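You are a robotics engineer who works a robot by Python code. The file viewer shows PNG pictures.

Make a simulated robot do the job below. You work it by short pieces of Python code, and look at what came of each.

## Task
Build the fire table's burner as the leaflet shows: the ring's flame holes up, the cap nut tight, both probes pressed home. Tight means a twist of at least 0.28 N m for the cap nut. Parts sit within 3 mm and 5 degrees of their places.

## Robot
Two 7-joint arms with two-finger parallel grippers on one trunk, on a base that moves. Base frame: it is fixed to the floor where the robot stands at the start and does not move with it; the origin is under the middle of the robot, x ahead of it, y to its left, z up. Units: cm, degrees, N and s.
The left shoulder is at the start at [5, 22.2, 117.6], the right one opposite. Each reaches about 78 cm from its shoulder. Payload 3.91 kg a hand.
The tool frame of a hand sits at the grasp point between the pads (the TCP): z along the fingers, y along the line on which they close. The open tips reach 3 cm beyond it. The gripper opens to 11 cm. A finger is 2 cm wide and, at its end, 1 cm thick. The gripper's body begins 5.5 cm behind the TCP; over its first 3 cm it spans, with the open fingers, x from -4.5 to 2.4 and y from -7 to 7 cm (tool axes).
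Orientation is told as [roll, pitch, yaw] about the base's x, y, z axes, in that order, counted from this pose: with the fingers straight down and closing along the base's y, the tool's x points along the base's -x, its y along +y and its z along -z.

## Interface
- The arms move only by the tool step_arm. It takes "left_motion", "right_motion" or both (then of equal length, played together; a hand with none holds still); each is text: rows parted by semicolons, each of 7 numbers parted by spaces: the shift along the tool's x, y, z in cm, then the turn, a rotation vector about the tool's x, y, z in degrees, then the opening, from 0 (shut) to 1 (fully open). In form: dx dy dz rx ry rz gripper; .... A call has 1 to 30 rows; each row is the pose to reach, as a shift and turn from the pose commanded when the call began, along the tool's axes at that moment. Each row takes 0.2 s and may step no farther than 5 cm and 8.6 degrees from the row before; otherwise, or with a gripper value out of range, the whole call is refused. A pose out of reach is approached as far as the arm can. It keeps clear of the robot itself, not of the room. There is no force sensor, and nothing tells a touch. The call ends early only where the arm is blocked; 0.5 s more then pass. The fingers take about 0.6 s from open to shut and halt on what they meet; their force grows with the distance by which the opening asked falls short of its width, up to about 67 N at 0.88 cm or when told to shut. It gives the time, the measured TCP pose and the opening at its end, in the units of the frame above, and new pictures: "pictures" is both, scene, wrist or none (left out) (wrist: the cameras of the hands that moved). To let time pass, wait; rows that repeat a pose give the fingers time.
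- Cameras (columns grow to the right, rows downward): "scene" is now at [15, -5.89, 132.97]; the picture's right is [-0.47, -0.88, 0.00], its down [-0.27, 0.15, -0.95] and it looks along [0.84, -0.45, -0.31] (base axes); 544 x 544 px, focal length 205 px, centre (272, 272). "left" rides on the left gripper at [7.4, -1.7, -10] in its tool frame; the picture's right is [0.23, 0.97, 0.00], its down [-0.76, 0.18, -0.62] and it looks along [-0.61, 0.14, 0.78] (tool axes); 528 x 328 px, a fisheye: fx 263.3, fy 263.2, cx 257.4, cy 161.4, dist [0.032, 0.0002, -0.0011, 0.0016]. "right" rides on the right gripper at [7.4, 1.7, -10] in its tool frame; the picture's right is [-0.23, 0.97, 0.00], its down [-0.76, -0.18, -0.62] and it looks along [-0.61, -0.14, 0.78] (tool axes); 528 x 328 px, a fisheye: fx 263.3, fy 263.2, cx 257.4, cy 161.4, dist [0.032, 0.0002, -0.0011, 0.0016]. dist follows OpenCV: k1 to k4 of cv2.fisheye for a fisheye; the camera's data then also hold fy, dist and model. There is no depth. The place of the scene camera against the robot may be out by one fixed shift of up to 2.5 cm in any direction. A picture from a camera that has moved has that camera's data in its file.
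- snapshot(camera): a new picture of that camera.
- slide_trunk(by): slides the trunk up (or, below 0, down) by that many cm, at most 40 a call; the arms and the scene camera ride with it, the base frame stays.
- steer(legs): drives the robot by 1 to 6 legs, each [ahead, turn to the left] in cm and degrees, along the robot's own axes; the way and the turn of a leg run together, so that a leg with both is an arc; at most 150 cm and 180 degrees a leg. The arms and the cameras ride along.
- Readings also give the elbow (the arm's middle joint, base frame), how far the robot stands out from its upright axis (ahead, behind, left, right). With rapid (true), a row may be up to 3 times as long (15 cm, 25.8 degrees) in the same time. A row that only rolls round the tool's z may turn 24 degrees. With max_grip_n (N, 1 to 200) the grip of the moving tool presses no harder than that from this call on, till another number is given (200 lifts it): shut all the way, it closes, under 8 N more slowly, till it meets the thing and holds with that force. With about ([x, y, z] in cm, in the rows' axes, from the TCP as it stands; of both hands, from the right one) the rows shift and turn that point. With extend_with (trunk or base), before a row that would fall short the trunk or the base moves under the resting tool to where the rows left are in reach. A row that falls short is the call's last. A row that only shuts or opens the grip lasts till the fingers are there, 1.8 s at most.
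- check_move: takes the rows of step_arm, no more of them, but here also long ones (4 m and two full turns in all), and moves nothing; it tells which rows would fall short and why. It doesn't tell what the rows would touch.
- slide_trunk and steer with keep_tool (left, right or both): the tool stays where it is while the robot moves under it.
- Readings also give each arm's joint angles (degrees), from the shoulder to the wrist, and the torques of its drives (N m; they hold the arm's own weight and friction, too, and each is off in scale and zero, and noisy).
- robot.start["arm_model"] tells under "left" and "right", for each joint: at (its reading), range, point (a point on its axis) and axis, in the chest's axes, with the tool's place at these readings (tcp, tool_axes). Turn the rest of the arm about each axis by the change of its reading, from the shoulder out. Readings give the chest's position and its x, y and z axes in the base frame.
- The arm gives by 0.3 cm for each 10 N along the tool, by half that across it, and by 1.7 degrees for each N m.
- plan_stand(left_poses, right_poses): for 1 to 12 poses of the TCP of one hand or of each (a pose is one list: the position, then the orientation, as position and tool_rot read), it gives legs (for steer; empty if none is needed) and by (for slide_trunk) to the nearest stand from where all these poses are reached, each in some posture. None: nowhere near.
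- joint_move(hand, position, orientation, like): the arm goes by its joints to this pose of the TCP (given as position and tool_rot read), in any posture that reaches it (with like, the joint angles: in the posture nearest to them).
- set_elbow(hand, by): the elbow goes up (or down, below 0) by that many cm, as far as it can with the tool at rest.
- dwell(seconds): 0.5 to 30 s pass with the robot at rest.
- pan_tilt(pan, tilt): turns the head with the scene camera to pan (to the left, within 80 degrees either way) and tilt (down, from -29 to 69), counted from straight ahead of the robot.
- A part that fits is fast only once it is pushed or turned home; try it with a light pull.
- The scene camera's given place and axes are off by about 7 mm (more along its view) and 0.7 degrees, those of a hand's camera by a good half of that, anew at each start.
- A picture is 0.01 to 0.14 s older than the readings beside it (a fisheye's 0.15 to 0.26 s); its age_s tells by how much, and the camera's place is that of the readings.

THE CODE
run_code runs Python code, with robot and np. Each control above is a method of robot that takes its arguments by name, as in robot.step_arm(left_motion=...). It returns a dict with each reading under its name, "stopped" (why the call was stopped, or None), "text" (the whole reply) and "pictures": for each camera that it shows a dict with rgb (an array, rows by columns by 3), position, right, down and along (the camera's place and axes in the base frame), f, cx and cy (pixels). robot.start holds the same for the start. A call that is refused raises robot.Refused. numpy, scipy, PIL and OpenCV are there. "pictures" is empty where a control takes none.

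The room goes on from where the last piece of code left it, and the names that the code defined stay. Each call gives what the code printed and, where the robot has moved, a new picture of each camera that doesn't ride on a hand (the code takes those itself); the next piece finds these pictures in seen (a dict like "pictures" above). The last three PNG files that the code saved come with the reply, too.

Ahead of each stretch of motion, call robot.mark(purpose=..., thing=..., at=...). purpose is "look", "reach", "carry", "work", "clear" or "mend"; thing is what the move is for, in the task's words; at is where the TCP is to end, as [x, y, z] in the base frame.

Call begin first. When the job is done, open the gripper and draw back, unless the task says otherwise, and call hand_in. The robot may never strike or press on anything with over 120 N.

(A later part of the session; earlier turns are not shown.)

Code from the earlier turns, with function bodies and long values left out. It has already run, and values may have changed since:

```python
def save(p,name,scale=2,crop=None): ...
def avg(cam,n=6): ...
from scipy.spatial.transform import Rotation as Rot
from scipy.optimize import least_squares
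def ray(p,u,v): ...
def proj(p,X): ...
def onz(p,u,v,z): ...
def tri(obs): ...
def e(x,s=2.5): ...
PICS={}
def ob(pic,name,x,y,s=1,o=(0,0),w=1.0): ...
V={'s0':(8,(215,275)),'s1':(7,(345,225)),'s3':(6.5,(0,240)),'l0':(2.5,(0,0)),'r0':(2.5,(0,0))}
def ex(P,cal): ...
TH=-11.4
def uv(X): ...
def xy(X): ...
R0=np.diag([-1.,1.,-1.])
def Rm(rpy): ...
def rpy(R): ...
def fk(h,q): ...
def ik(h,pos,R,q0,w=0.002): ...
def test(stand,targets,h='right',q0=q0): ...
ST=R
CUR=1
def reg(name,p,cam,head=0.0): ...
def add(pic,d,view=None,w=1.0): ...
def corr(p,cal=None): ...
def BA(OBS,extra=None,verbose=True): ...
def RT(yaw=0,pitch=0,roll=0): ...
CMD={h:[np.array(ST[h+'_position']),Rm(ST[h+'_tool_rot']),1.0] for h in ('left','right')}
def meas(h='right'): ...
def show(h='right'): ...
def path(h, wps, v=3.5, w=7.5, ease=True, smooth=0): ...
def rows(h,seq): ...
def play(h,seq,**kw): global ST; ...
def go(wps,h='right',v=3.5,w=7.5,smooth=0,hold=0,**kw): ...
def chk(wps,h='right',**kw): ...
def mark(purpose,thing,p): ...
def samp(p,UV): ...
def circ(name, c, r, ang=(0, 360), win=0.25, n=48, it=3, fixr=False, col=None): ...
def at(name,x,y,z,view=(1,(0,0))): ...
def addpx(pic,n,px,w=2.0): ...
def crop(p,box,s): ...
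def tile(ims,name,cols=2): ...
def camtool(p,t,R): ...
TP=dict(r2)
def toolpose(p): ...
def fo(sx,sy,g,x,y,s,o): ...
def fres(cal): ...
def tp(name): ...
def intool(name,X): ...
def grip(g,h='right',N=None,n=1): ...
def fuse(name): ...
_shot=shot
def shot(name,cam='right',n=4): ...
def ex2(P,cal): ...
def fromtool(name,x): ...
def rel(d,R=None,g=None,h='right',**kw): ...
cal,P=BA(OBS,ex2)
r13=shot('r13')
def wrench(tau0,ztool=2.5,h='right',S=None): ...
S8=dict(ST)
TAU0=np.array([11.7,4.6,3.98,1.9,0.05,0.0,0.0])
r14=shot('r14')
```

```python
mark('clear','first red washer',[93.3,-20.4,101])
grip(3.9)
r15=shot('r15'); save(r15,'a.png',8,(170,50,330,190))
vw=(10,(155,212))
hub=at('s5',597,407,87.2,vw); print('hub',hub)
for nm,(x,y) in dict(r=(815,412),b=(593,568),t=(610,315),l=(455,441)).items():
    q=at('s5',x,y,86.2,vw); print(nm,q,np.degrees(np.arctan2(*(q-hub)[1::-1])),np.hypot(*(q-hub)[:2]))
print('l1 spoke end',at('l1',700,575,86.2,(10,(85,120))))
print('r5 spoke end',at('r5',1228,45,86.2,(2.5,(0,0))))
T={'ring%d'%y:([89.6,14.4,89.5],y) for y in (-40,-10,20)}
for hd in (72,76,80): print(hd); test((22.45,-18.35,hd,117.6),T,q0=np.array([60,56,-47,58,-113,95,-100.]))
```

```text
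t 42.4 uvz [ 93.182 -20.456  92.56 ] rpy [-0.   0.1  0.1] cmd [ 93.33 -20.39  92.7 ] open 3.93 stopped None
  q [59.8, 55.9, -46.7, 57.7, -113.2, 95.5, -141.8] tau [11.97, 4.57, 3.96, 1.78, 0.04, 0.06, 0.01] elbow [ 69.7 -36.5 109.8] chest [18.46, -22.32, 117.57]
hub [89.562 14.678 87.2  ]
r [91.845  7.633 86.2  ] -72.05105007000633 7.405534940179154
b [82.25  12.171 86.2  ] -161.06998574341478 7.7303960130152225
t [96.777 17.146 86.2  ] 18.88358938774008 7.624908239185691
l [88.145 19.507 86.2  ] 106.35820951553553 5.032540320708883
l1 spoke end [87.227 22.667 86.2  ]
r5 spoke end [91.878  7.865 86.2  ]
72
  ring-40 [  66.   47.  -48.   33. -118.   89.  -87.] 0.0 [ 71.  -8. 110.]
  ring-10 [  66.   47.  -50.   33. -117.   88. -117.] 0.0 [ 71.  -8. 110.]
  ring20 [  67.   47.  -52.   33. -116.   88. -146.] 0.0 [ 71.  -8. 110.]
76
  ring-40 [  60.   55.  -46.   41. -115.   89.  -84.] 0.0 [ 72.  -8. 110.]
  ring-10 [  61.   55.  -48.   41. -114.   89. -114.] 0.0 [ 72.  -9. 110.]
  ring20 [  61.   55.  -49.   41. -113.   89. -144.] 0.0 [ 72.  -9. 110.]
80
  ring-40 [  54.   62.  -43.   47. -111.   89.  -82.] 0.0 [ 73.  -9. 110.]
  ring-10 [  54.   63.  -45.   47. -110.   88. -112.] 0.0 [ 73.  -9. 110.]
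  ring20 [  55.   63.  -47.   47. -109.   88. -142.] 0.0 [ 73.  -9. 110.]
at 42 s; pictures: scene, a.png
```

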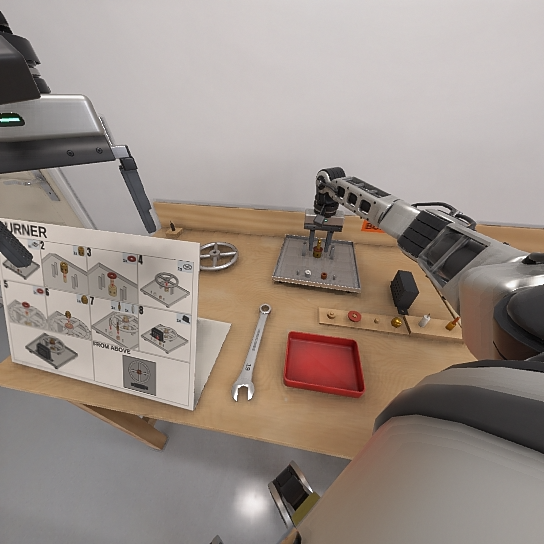

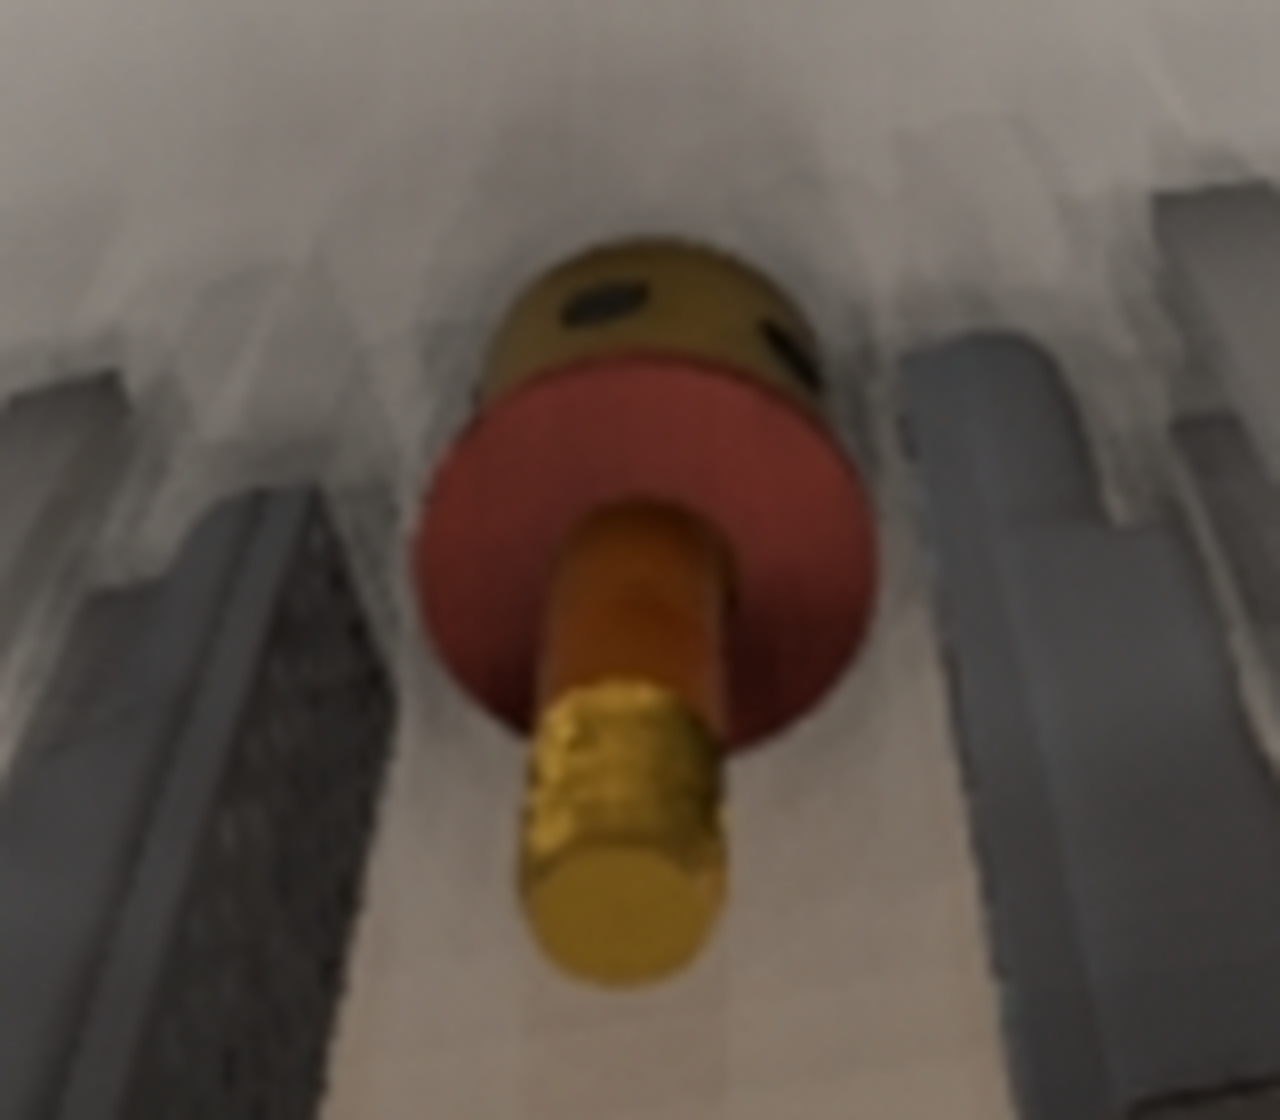

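```python
def shot(name,cam='right',n=4,wait=True):
    global ST
    if wait: ST=robot.dwell(seconds=0.5)
    p=_shot(name,cam,n)
    if cam=='right': fuse(name)
    return p
def turn(deg,ahead=0):
    global ST,CUR
    b0=np.array(ST['robot x, y, heading'])
    ST=robot.steer(legs=[[ahead,deg]]); print(ST['stopped'],ST['robot x, y, heading'],ST['stands out'])
    b1=np.array(ST['robot x, y, heading']); Rz=Rot.from_euler('z',b1[2]-b0[2],degrees=True).as_matrix()
    for h in CMD:
        CMD[h][0]=Rz@(CMD[h][0]-[b0[0],b0[1],0])+[b1[0],b1[1],0]; CMD[h][1]=Rz@CMD[h][1]
    CUR+=1; show()
print(ST['robot x, y, heading'])
r=robot.plan_stand(right_poses=[list(xy([89.6,14.6,89.5]))+[0,0,TH-26.5]]); print(r['text'])
mark('reach','ring',[89.6,14.6,89.5])
wp=[([93.3,-20.45,97.6],None,3.95),([95.6,-27.0,99.0],RT(-59.5),5.0)]
chk(wp)
go(wp,smooth=0.5)
```

```text
[18.37, -22.43, 32.6]
legs: [[0.0, 45.0], [21.21, 0.0], [0.0, -15.0]]
by: 0.0
every row is in reach
t 45.1 uvz [ 95.381 -27.061  98.9  ] rpy [  0.1   0.1 -59.6] cmd [ 95.6 -27.   99. ] open 4.92 stopped None
  q [64.2, 60.2, -39.2, 52.8, -117.3, 103.5, -92.9] tau [10.77, 4.84, 3.7, 2.41, 0.14, 0.11, 0.02] elbow [ 69.6 -38.7 111.9] chest [18.27, -22.34, 117.64]
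at 45 s; pictures: scene
```

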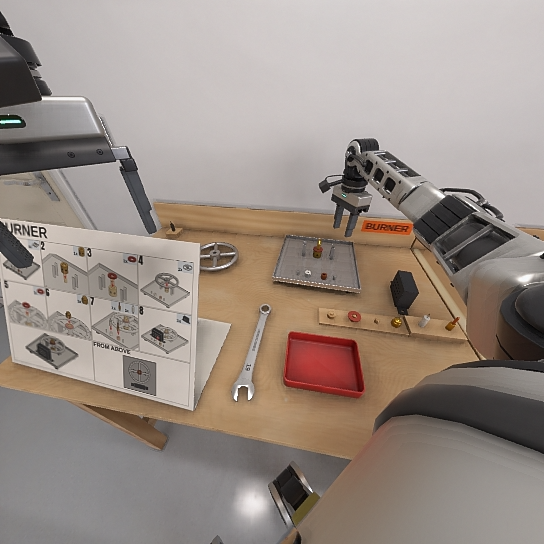

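```python
r16=shot('r16'); save(r16,'a.png',2.5)
turn(33)
r17=shot('r17'); print(tp('r17')); save(r17,'b.png',4,(90,0,430,220))
s6=shot('s6','scene',wait=False)
```

```text
None [18.4, -22.98, 66.0] [52.7, 29.3, 32.2, 61.8]
t 47.8 uvz [88.141 14.661 98.91 ] rpy [ -0.1   0.  -26. ] cmd [88.414 14.167 99.   ] open 4.92 stopped None
  q [64.5, 60.0, -39.4, 52.5, -117.5, 103.6, -93.0] tau [11.77, 4.09, 3.43, 1.89, 0.01, 0.04, 0.0] elbow [ 72.8  -9.1 112.2] chest [18.26, -22.32, 117.64]
(array([88.114, 14.713, 98.928]), array([ -0.043,   0.166, -25.978]))
at 48 s; pictures: scene, a.png, b.png
```

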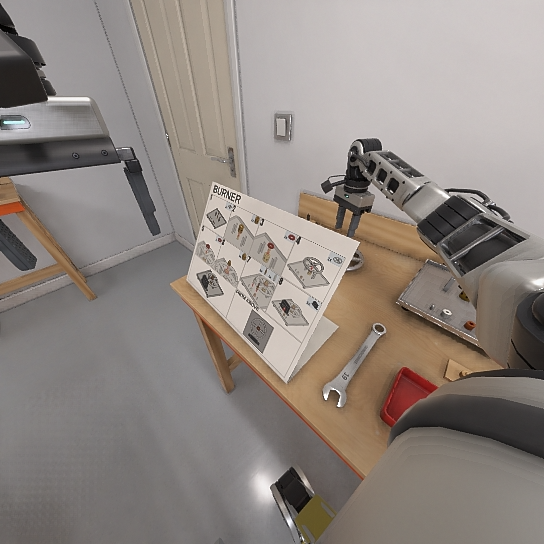

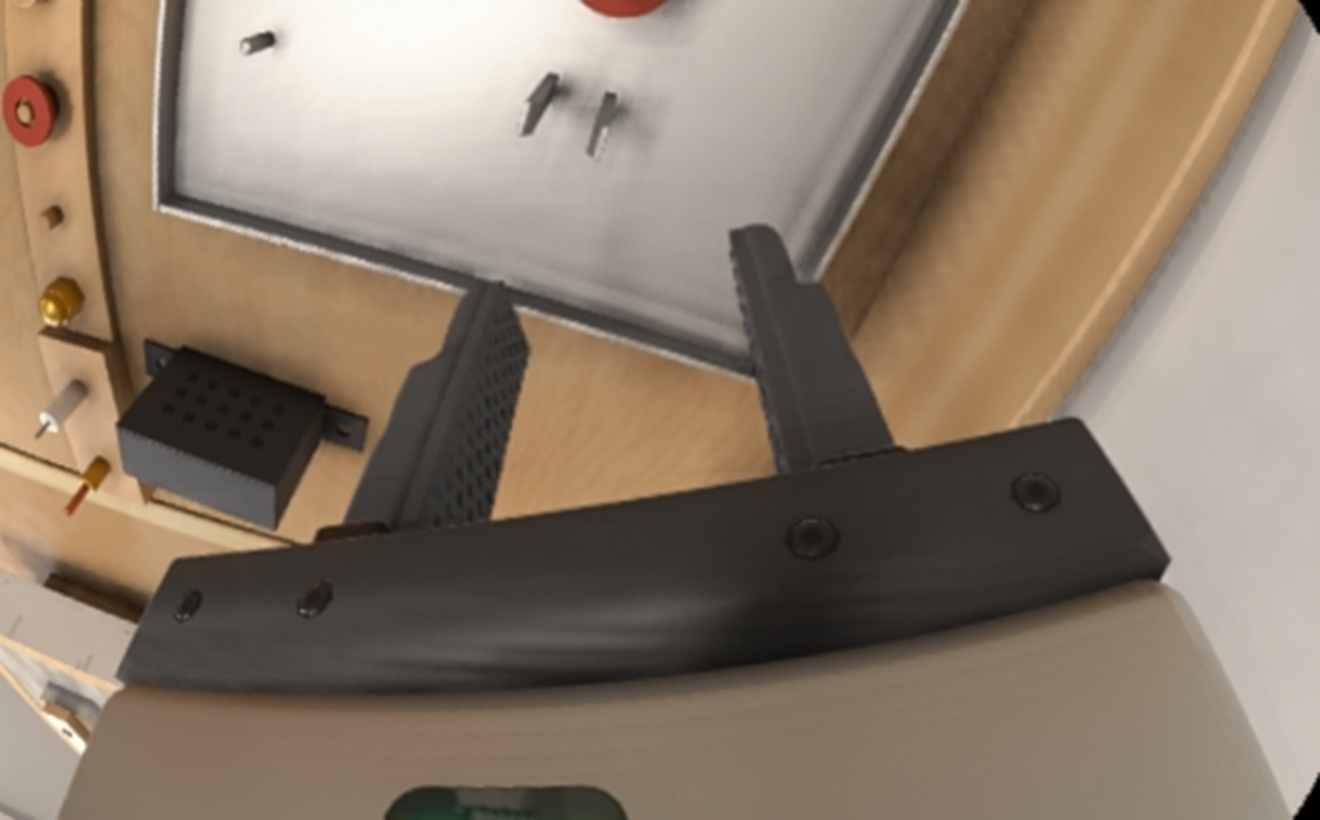

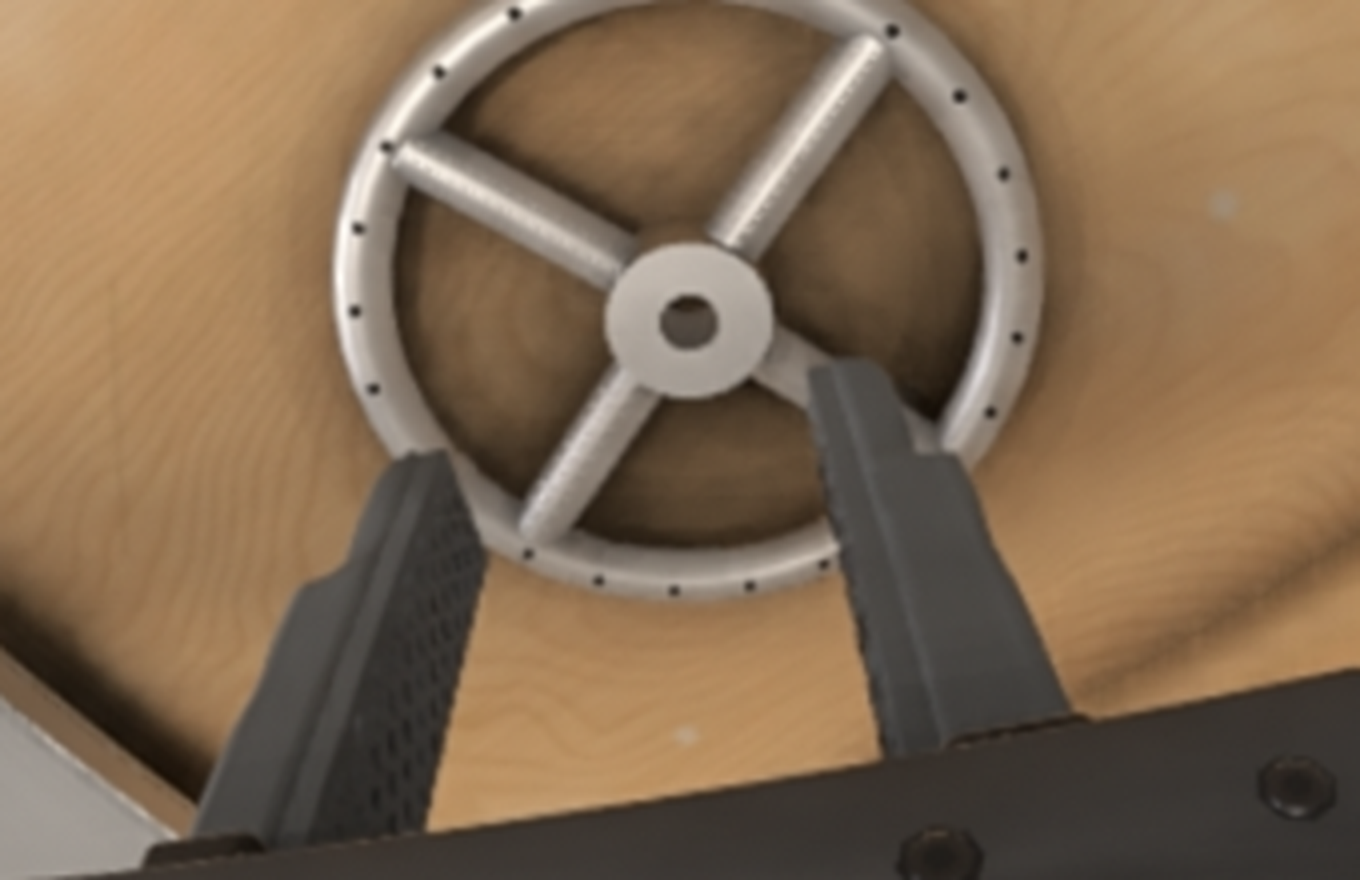

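```python
V['r17']=(4,(90,0))
o=circ('r17',at('r17',689,322,87.2,V['r17']),0.64,win=0.2,ang=(-120,70)); print('bore',o)
o=circ('r17',at('r17',689,322,87.2,V['r17']),1.8,win=0.2,n=72); print('hub',o); HUB=o[0]; addpx('r17','hub',o[3])
def dot(name,x,y,view,r=3):
    s,o=view; u0,v0=o[0]+e(x,s),o[1]+e(y,s); im=PICS[name]['rgb'].astype(float).mean(2)
    yy,xx=np.mgrid[int(round(v0))-r:int(round(v0))+r+1,int(round(u0))-r:int(round(u0))+r+1]
    ok=(yy>=0); yy=yy[ok];xx=xx[ok]
    w=im[yy,xx]; w=np.clip((np.median(w)+w.min())/2+5-w,0,None)*(np.hypot(xx-u0,yy-v0)<r)
    return (w*xx).sum()/w.sum(),(w*yy).sum()/w.sum()
H17=[(515,13),(439,72),(387,146),(358,229),(355,311),(373,388),(528,553),(599,580),(674,591),(750,586),(824,565),(990,412),(1017,337),(1022,256),(1004,173),(960,96),(892,30)]
def ringfit(name,pts,view,z):
    Q=np.array([at(name,*dot(name,x,y,view),z) for x,y in pts])
    s=least_squares(lambda x:np.hypot(Q[:,0]-x[0],Q[:,1]-x[1])-x[2],[*Q[:,:2].mean(0),7])
    A=np.degrees(np.arctan2(Q[:,1]-s.x[1],Q[:,0]-s.x[0]))
    return s.x,np.std(s.fun),A.round(1)
for z in (86.4,86.8): print(z,ringfit('r17',H17,V['r17'],z))
print('hub tri',tri([(corr(PICS['r17']),*o[3]),(corr(PICS['s5']),155+e(597,10),212+e(407,10))]))
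print(uv(tri([(corr(PICS['r17']),*o[3]),(corr(PICS['s5']),155+e(597,10),212+e(407,10))])[0]))
CMD['right'][0]=xy(tp('r17')[0]+[0.08,0,0.05])
```

```text
bore (array([89.524, 14.64 , 87.2  ]), np.float64(0.638), 0.007, array([261.761,  80.279]))
hub (array([89.525, 14.65 , 87.2  ]), np.float64(1.82), 0.032, array([261.853,  80.215]))
86.4 (array([89.637, 14.596,  7.652]), np.float64(0.010778405159664543), array([ 168.5, -176.5, -161.5, -146.6, -131.6, -116.7,  -71.8,  -56.9,  -41.8,  -26.9,  -11.6,   33.5,   48.5,   63.5,   78.5,   93.5,  108.6]))
86.8 (array([89.518, 14.685,  7.517]), np.float64(0.010587439252531168), array([ 168.5, -176.5, -161.5, -146.6, -131.6, -116.7,  -71.8,  -56.9,  -41.8,  -26.9,  -11.6,   33.5,   48.5,   63.5,   78.5,   93.5,  108.6]))
hub tri (array([90.65, -3.33, 87.23]), [[-0.0, 0.0], [-0.0, 0.0]])
[89.52  14.653 87.23 ]
at 48 s; pictures: none, as the robot has not moved
```

```python
wp=[([89.6,14.65,93],RT(-26.9),4.9),([89.6,14.65,89.65],RT(-27.0),4.9)]
chk(wp)
go(wp,v=2.5,smooth=0.5)
r18=shot('r18'); print(tp('r18')); save(r18,'b.png',4,(90,0,430,220))
o=circ('r18',[89.52,14.65,87.23],0.64,win=0.2,ang=(-120,70)); print('bore',o,intool('r18',o[0]))
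o=circ('r18',o[0],1.8,win=0.15,ang=[(-80,20),(100,200)]); print('hub',o,intool('r18',o[0]))
```

```text
every row is in reach
t 49.9 uvz [89.59 14.81 89.6 ] rpy [ -0.1   0.1 -26.9] cmd [89.6  14.65 89.65] open 4.92 stopped None
  q [57.9, 55.6, -41.2, 41.5, -117.1, 90.5, -97.5] tau [11.09, 5.45, 3.09, 2.35, 0.07, -0.01, 0.01] elbow [ 71.7  -8.  109.4] chest [18.27, -22.33, 117.64]
(array([89.562, 14.812, 89.624]), array([ -0.114,   0.206, -26.875]))
bore (array([89.651, 14.611, 87.23 ]), np.float64(0.658), 0.006, array([247.187, 125.159])) [-0.179 -0.134  2.394]
hub (array([89.655, 14.61 , 87.23 ]), np.float64(1.818), 0.01, array([247.212, 125.208])) [-0.183 -0.133  2.394]
at 50 s; pictures: scene, b.png
```

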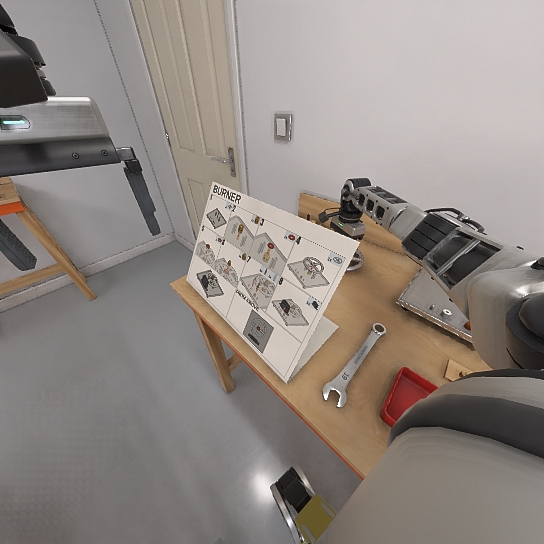

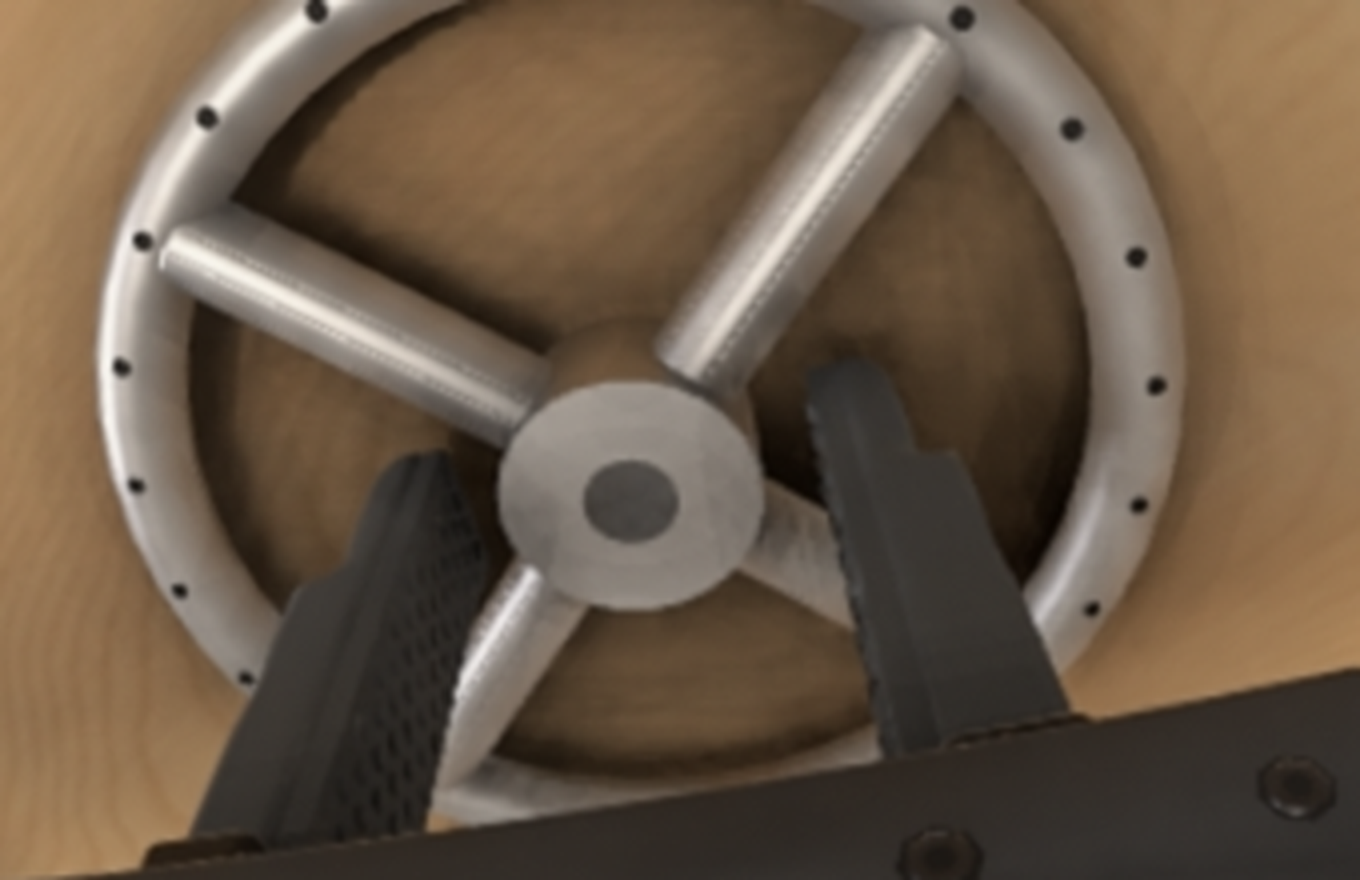

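```python
V['r18']=V['r17']
H18=[(317,11),(207,118),(143,240),(122,367),(136,485),(180,591),(1092,608),(1139,505),(1157,385),(1136,257),(1072,129),(962,18)]
for z in (86.8,86.9): print(z,ringfit('r18',H18,V['r18'],z))
rel([0.04,-0.16,-0.03],v=0.5)
grip(0,N=40)
r19=shot('r19'); print(tp('r19')); show(); save(r19,'b.png',4,(90,0,430,220))
o=circ('r19',[89.62,14.65,87.3],0.64,win=0.2,ang=(-120,70)); print('bore',o,intool('r19',o[0]))
```

```text
86.8 (array([89.634, 14.651,  7.539]), np.float64(0.0036415532343810255), array([ 168.5, -176.5, -161.5, -146.6, -131.6, -116.7,   33.4,   48.4,   63.4,   78.4,   93.5,  108.5]))
86.9 (array([89.594, 14.691,  7.481]), np.float64(0.0036132691031527013), array([ 168.5, -176.5, -161.5, -146.6, -131.6, -116.7,   33.4,   48.4,   63.4,   78.4,   93.5,  108.5]))
t 50.9 uvz [89.437 14.657 89.42 ] rpy [ -0.1   0.1 -26.9] cmd [89.64 14.49 89.62] open 4.92 stopped None
  q [57.4, 56.0, -41.1, 42.2, -116.9, 90.4, -97.2] tau [11.21, 6.04, 3.31, 2.36, 0.14, -0.03, 0.03] elbow [ 71.9  -8.2 109.5] chest [18.27, -22.34, 117.64]
t 51.9 uvz [89.455 14.671 89.46 ] rpy [  0.    0.1 -26.9] cmd [89.64 14.49 89.62] open 3.45 stopped None
  q [57.3, 56.0, -41.1, 42.3, -116.9, 90.4, -97.2] tau [11.54, 5.63, 3.08, 1.87, 0.06, 0.08, 0.0] elbow [ 71.9  -8.2 109.5] chest [18.27, -22.33, 117.64]
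(array([89.468, 14.732, 89.444]), array([ -0.001,   0.173, -26.879]))
t 52.4 uvz [89.455 14.671 89.46 ] rpy [  0.    0.1 -26.9] cmd [89.64 14.49 89.62] open 3.45 stopped None
  q [57.4, 56.0, -41.1, 42.3, -116.9, 90.4, -97.2] tau [11.5, 5.63, 3.12, 1.96, 0.07, 0.1, -0.01] elbow [ 71.9  -8.2 109.5] chest [18.27, -22.33, 117.64]
bore (array([89.415, 14.768, 87.3  ]), np.float64(0.646), 0.006, array([248.496, 123.297])) [0.058 0.008 2.145]
at 52 s; pictures: scene, b.png
```

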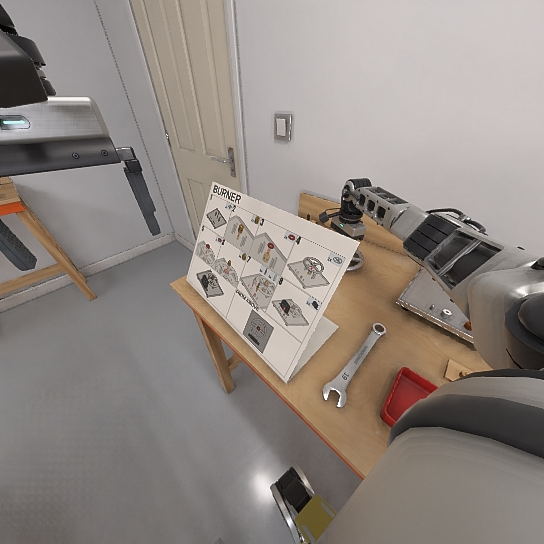

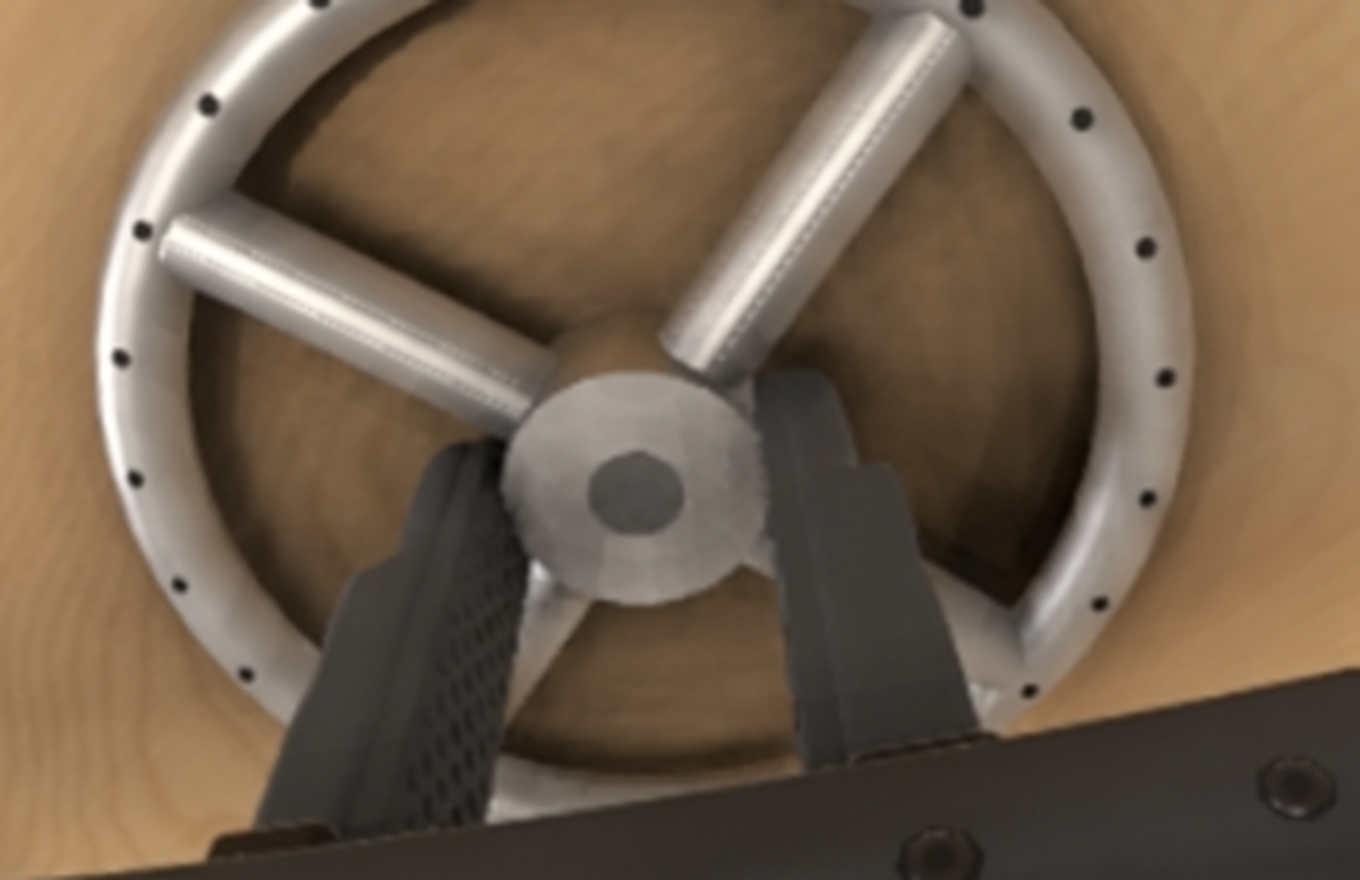

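```python
V['r19']=V['r17']
H19={-176.5:(209,104),-161.5:(143,230),-146.5:(121,357),-131.5:(135,479),-116.5:(180,585),-101.5:(246,675),18.5:(1029,691),33.5:(1100,603),48.5:(1148,498),63.5:(1165,377),78.5:(1146,247),93.5:(1082,119)}
def ringpose(name,H=H19,view=V['r17']):
    A=np.radians(np.array(list(H))-18.5); M=np.c_[7.5*np.cos(A),7.5*np.sin(A),0*A]
    px=np.array([dot(name,x,y,view,r=4) for x,y in H.values()]); c=corr(TP)
    Rb=R0.T@Rot.from_euler('z',45,degrees=True).as_matrix()
    def f(x): return (proj(c,(Rb@Rot.from_rotvec(x[3:],degrees=True).as_matrix()@M.T).T+x[:3])-px).ravel()
    s=least_squares(f,[0,0,2.6,0,0,0]); return s.x,np.std(s.fun)
print(ringpose('r19'))
mark('carry','ring',[93.25,-20.45,94.7])
wp=[([89.5,14.55,92],None,None),([83.9,17.0,101],RT(-16.8),None)]
chk(wp); go(wp,v=2.5,smooth=0.6)
r20=shot('r20'); print(ringpose('r20')); save(r20,'a.png',4,(90,0,430,220))
```

```text
(array([ 0.03 ,  0.011,  2.682, -0.028, -0.22 ,  0.287]), np.float64(0.09058028839641949))
every row is in reach
t 54.2 uvz [ 84.105  17.071 100.96 ] rpy [  0.2   0.3 -16.5] cmd [ 83.9  17.  101. ] open 3.45 stopped None
  q [66.1, 59.1, -41.5, 60.5, -114.7, 106.9, -93.5] tau [13.61, 3.88, 4.4, 2.16, -0.04, 0.05, -0.01] elbow [ 72.7  -8.5 112.2] chest [18.3, -22.33, 117.64]
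(array([ 0.032,  0.011,  2.68 , -0.058, -0.2  ,  0.273]), np.float64(0.09573008869251282))
at 55 s; pictures: scene, a.png
```

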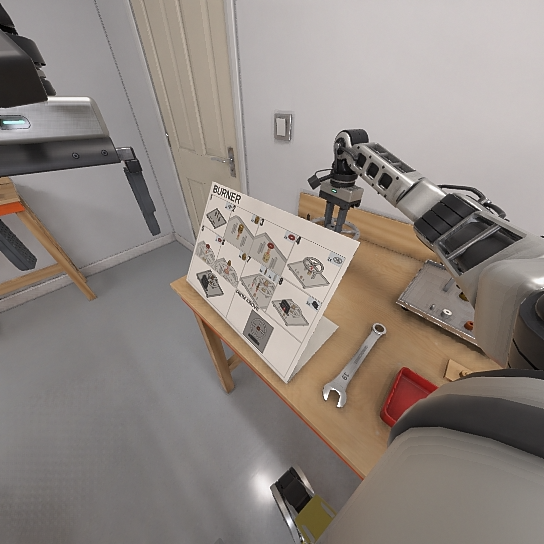

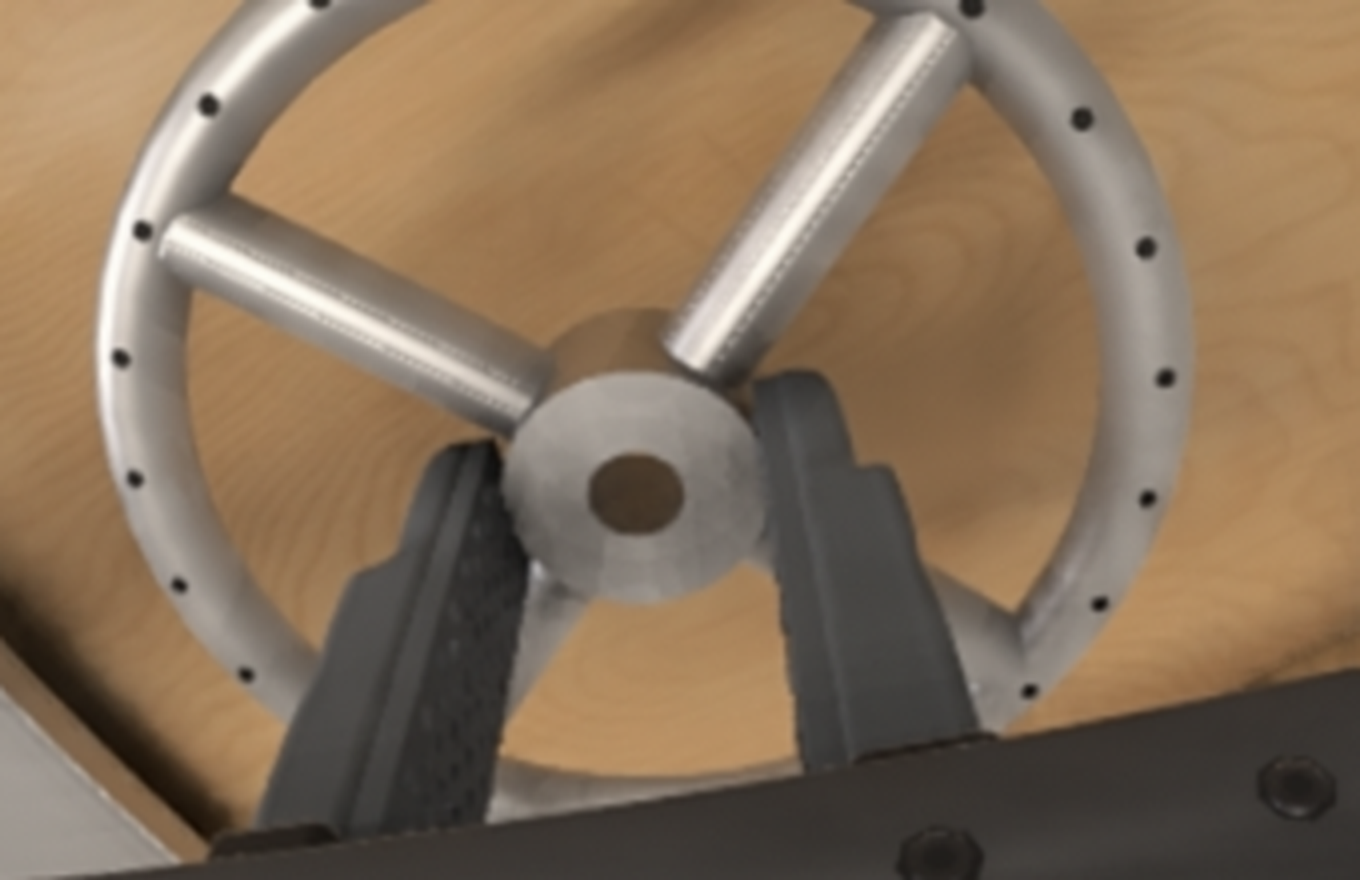

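```python
turn(-31.6)
r21=shot('r21'); print(tp('r21')); print(ringpose('r21')); save(r21,'a.png',4,(90,0,430,220))
```

```text
None [18.03, -22.49, 34.9] [53.8, 29.3, 32.2, 57.1]
t 56.7 uvz [ 93.39 -19.72 100.9 ] rpy [ -0.2  -0.2 -47.7] cmd [ 93.165 -19.426 101.   ] open 3.45 stopped None
  q [66.2, 59.1, -41.8, 60.6, -115.0, 107.0, -93.4] tau [13.59, 4.27, 4.45, 2.26, 0.0, 0.09, 0.02] elbow [ 70.8 -36.2 112.4] chest [18.3, -22.3, 117.64]
(array([ 93.504, -19.803, 100.868]), array([ -0.065,  -0.039, -47.667]))
(array([ 0.03 ,  0.008,  2.688,  0.066, -0.228,  0.306]), np.float64(0.07276699459396098))
at 57 s; pictures: scene, a.png
```

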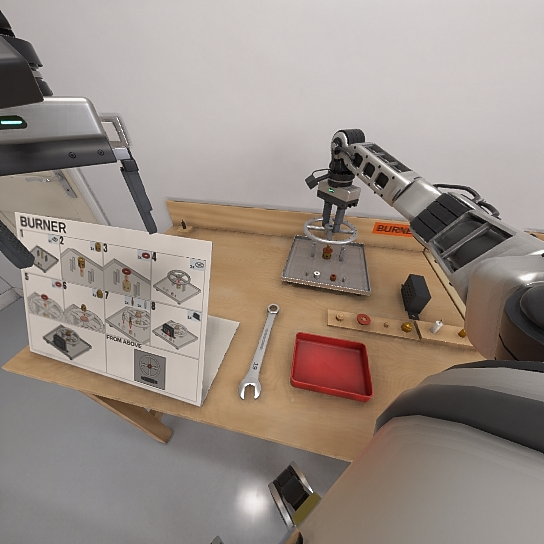

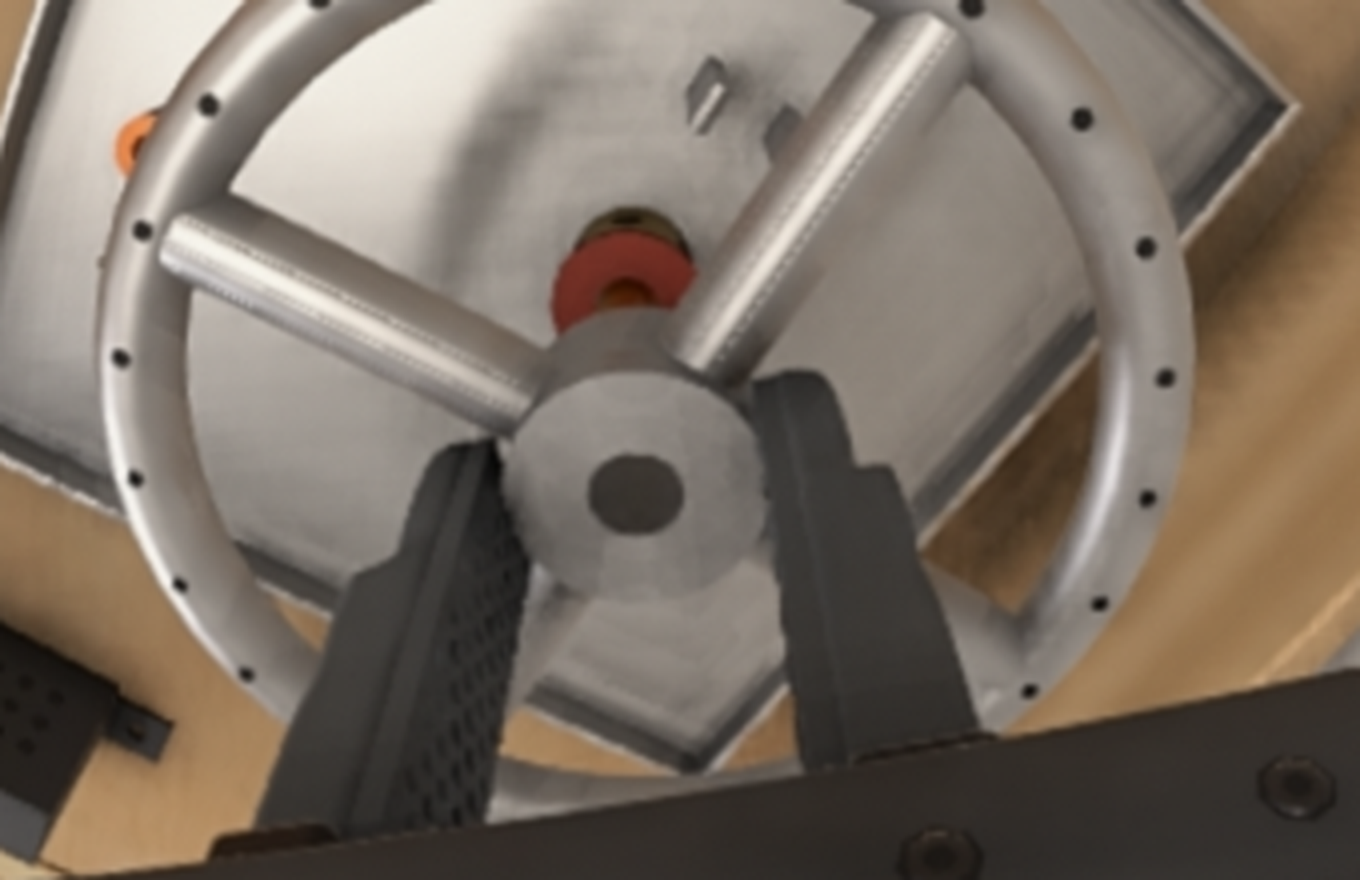

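```python
for z in (90.3,90.4,90.5):
    print('r15 washer',circ('r15',[93.25,-20.42,z],1.6,win=0.15,ang=[(-100,-50),(50,100),(100,130),(230,260)],n=60))
print('r15 washer near',circ('r15',[93.25,-20.42,90.4],1.6,win=0.15,ang=(100,260)))
print('r15 stud tip',circ('r15',[93.25,-20.45,93.66],0.5,win=0.1,ang=(-70,70)))
print('r15 mixer bottom',circ('r15',[93.25,-20.42,87.4],1.4,win=0.15,ang=(115,245)))
print(tp('r15'))
w=at('r21',624,300,90.4,V['r17']); print(w)
print('washer',circ('r21',w,1.6,win=0.2,ang=(55,245),col=None))
print('washer hole',circ('r21',w,0.65,win=0.2,ang=(75,200)))
print('mixer bottom',circ('r21',[w[0],w[1],87.4],1.4,win=0.25,ang=(75,195)))
a=at('r21',1298,105,88.4,V['r17']); b=at('r21',695,773,88.4,V['r17']); print(a,b,np.degrees(np.arctan2(*(a-b)[:2])))
a=at('r5',1369,798,88.4,V['r5']); b=at('r5',108,966,88.4,V['r5']); print(a,b,np.degrees(np.arctan2(*(a-b)[:2])))
for pic,pts in dict(r5=[(275,428),(314,568),(953,312),(966,459)],r7=[(164,591),(221,752),(1019,446),(1028,629)]).items():
    for z in (91.7,92.0):
        Q=np.array([at(pic,x,y,z,V[pic]) for x,y in pts]); Rr=Q[:2].mean(0); L=Q[2:].mean(0); print(pic,z,Q.round(2).tolist(),np.degrees(np.arctan2(*(L-Rr)[:2])),(L+Rr)/2)
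save(r21,'a.png',10,(205,5,305,105))
```

```text
r15 washer (array([ 93.117, -20.35 ,  90.3  ]), np.float64(1.575), 0.022, array([250.273, 121.539]))
r15 washer (array([ 93.062, -20.334,  90.4  ]), np.float64(1.563), 0.022, array([250.274, 121.54 ]))
r15 washer (array([ 93.001, -20.316,  90.5  ]), np.float64(1.552), 0.027, array([250.292, 121.442]))
r15 washer near (array([ 93.093, -20.351,  90.4  ]), np.float64(1.573), 0.041, array([250.099, 122.087]))
r15 stud tip (array([ 93.331, -20.479,  93.66 ]), np.float64(0.494), 0.006, array([246.969, 164.515]))
r15 mixer bottom (array([ 93.171, -20.366,  87.4  ]), np.float64(1.378), 0.007, array([251.28 ,  99.625]))
(array([ 93.198, -20.459,  92.562]), array([0.022, 0.134, 0.115]))
[ 93.171 -20.214  90.4  ]
washer (array([ 93.299, -20.231,  90.4  ]), np.float64(1.609), 0.097, array([246.913,  75.498]))
washer hole (array([ 93.266, -20.271,  90.4  ]), np.float64(0.591), 0.008, array([246.325,  75.722]))
mixer bottom (array([ 93.317, -20.367,  87.4  ]), np.float64(1.386), 0.009, array([247.559,  65.733]))
[103.883  -8.595  88.4  ] [102.156 -32.949  88.4  ] 4.054049821732206
[103.8    -8.575  88.4  ] [102.351 -33.214  88.4  ] 3.365737689099011
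r5 91.7 [[92.01, -25.01, 91.7], [94.16, -25.16, 91.7], [92.48, -15.81, 91.7], [94.58, -15.93, 91.7]] 2.7563549282421085 [ 93.309 -20.477  91.7  ]
r5 92.0 [[91.93, -24.92, 92.0], [94.05, -25.06, 92.0], [92.39, -15.85, 92.0], [94.47, -15.96, 92.0]] 2.756354928242057 [ 93.211 -20.448  92.   ]
r7 91.7 [[92.02, -25.05, 91.7], [94.11, -25.17, 91.7], [92.5, -15.83, 91.7], [94.63, -15.97, 91.7]] 3.119525270357404 [ 93.318 -20.503  91.7  ]
r7 92.0 [[91.92, -24.92, 92.0], [93.96, -25.03, 92.0], [92.39, -15.88, 92.0], [94.48, -16.02, 92.0]] 3.1195252703575465 [ 93.185 -20.46   92.   ]
at 57 s; pictures: a.png
```

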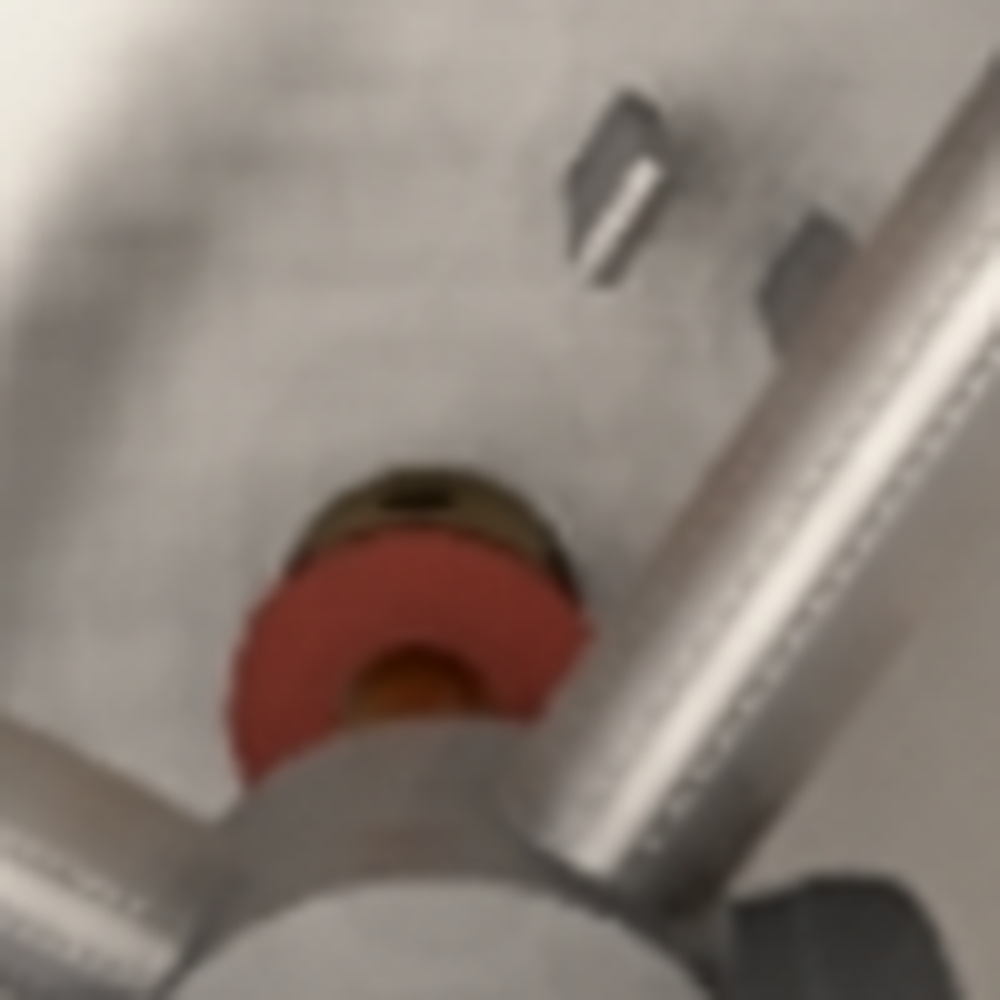

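```python
rc=fromtool('r21',[0.03,0.008,4.2]); print(rc)
d=np.array([93.32,-20.40])-rc[:2]; print(d)
t_,r_=tp('r21')
CMD['right'][0]=xy(t_)
Rn=Rot.from_euler('z',-0.75,degrees=True).as_matrix()@CMD['right'][1]
rel([d[0],d[1],98.45-t_[2]],R=Rn,v=1.5)
r22=shot('r22'); print(tp('r22')); print(ringpose('r22')); TAU0=np.array(ST['right_joint torques'])
print('ring',fromtool('r22',[0.03,0.008,4.2]))
print('mixer bottom',circ('r22',[93.3,-20.37,87.4],1.4,win=0.25,ang=(75,195)))
print('washer',circ('r22',[93.3,-20.3,90.25],1.6,win=0.2,ang=(85,190)))
save(r22,'a.png',4,(90,0,430,220))
```

```text
[ 93.488 -19.781  96.668]
[-0.168 -0.619]
t 58.4 uvz [ 93.189 -20.189  98.58 ] rpy [  0.   -0.1 -48.2] cmd [ 93.336 -20.422  98.45 ] open 3.45 stopped None
  q [62.1, 60.4, -41.6, 62.1, -113.6, 103.8, -92.4] tau [12.53, 5.46, 4.94, 2.54, 0.13, 0.01, 0.05] elbow [ 70.2 -36.9 111.6] chest [18.31, -22.35, 117.64]
(array([ 93.231, -20.214,  98.569]), array([ -0.062,  -0.026, -48.196]))
(array([ 0.031,  0.008,  2.687,  0.073, -0.231,  0.308]), np.float64(0.076730730623311))
ring [ 93.214 -20.191  94.369]
mixer bottom (array([ 93.266, -20.263,  87.4  ]), np.float64(1.407), 0.009, array([251.908,  70.253]))
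washer (array([ 93.186, -20.241,  90.25 ]), np.float64(1.548), 0.055, array([250.358,  81.96 ]))
at 59 s; pictures: scene, a.png
```

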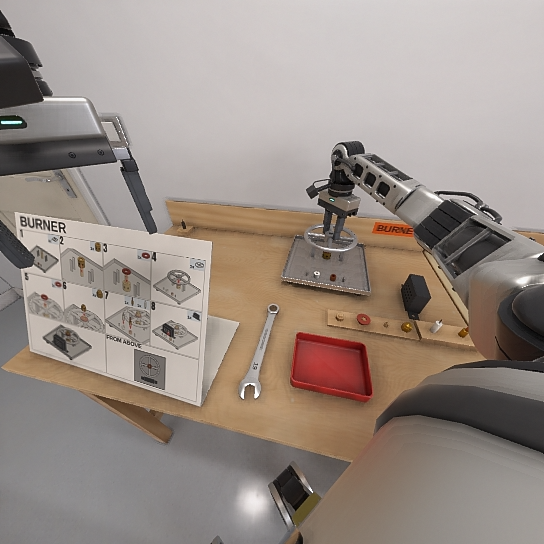

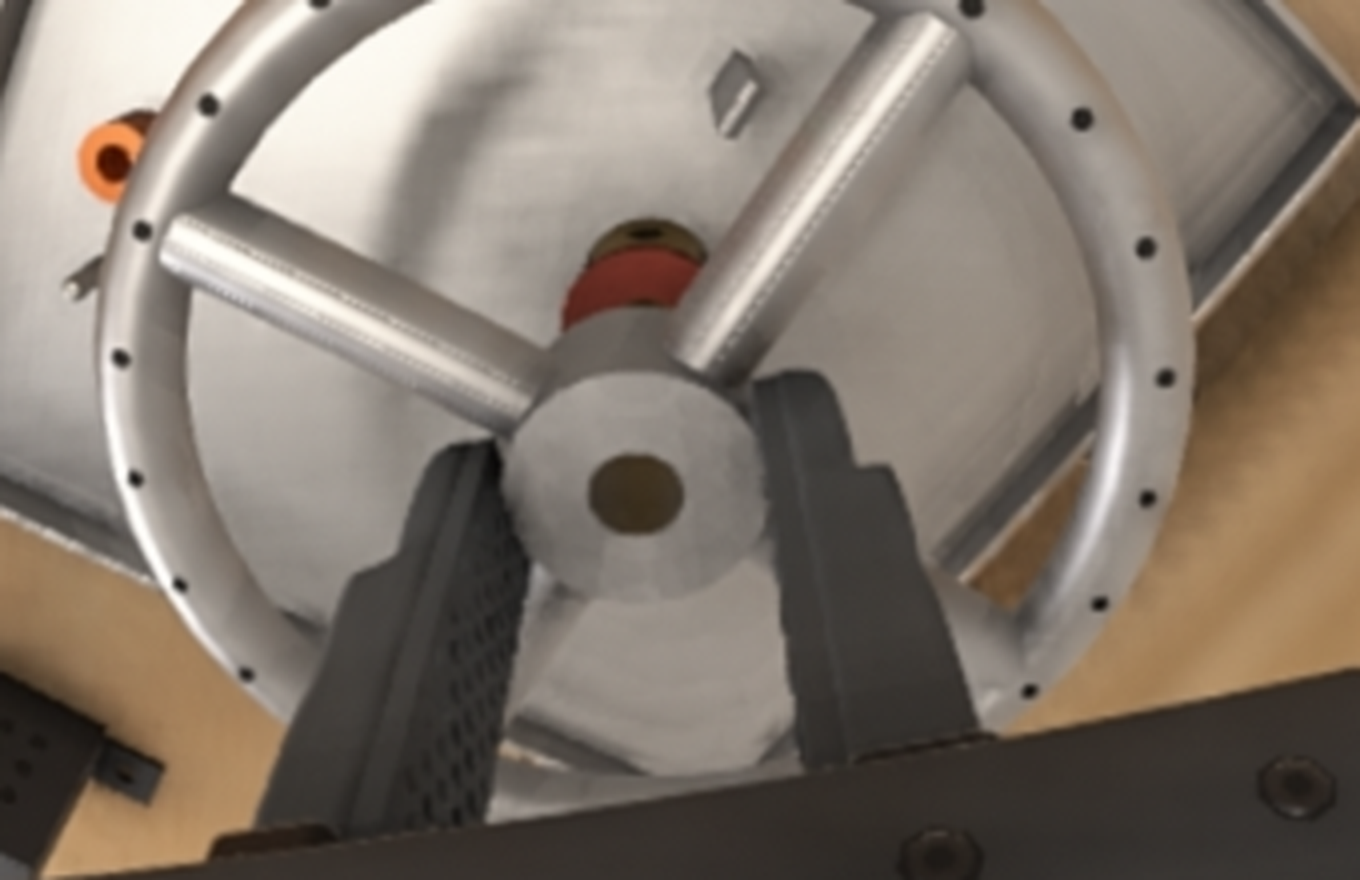

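```python
c=uv(CMD['right'][0])
go([(c+[0.05,-0.11,-0.35],None,None),(c+[0.05,-0.11,-1.3],None,None)],v=0.45)
r23=shot('r23'); print(tp('r23')); print(ringpose('r23')); print(wrench(TAU0,4.2),ST['right_joint torques'])
print('ring',fromtool('r23',[0.03,0.008,4.2]))
print('mixer bottom',circ('r23',[93.3,-20.3,87.4],1.4,win=0.25,ang=(75,195)))
save(r23,'a.png',4,(90,0,430,220))
```

```text
t 60.3 uvz [ 93.38  -20.477  97.23 ] rpy [ -0.1  -0.  -48.2] cmd [ 93.386 -20.532  97.15 ] open 3.45 stopped None
  q [60.5, 60.5, -41.7, 61.7, -113.3, 102.0, -92.7] tau [12.52, 4.9, 4.59, 1.98, -0.01, -0.02, -0.02] elbow [ 70.1 -36.9 111. ] chest [18.3, -22.34, 117.64]
(array([ 93.378, -20.474,  97.193]), array([ -0.071,  -0.012, -48.145]))
(array([ 0.031,  0.009,  2.687,  0.067, -0.234,  0.305]), np.float64(0.07488848091082692))
(array([-0. , -0. ,  0.1]), np.float64(0.0)) [12.95, 5.29, 4.74, 2.34, 0.04, 0.05, 0.01]
ring [ 93.361 -20.45   92.993]
mixer bottom (array([ 93.3  , -20.332,  87.4  ]), np.float64(1.387), 0.007, array([251.466,  73.24 ]))
at 61 s; pictures: scene, a.png
```

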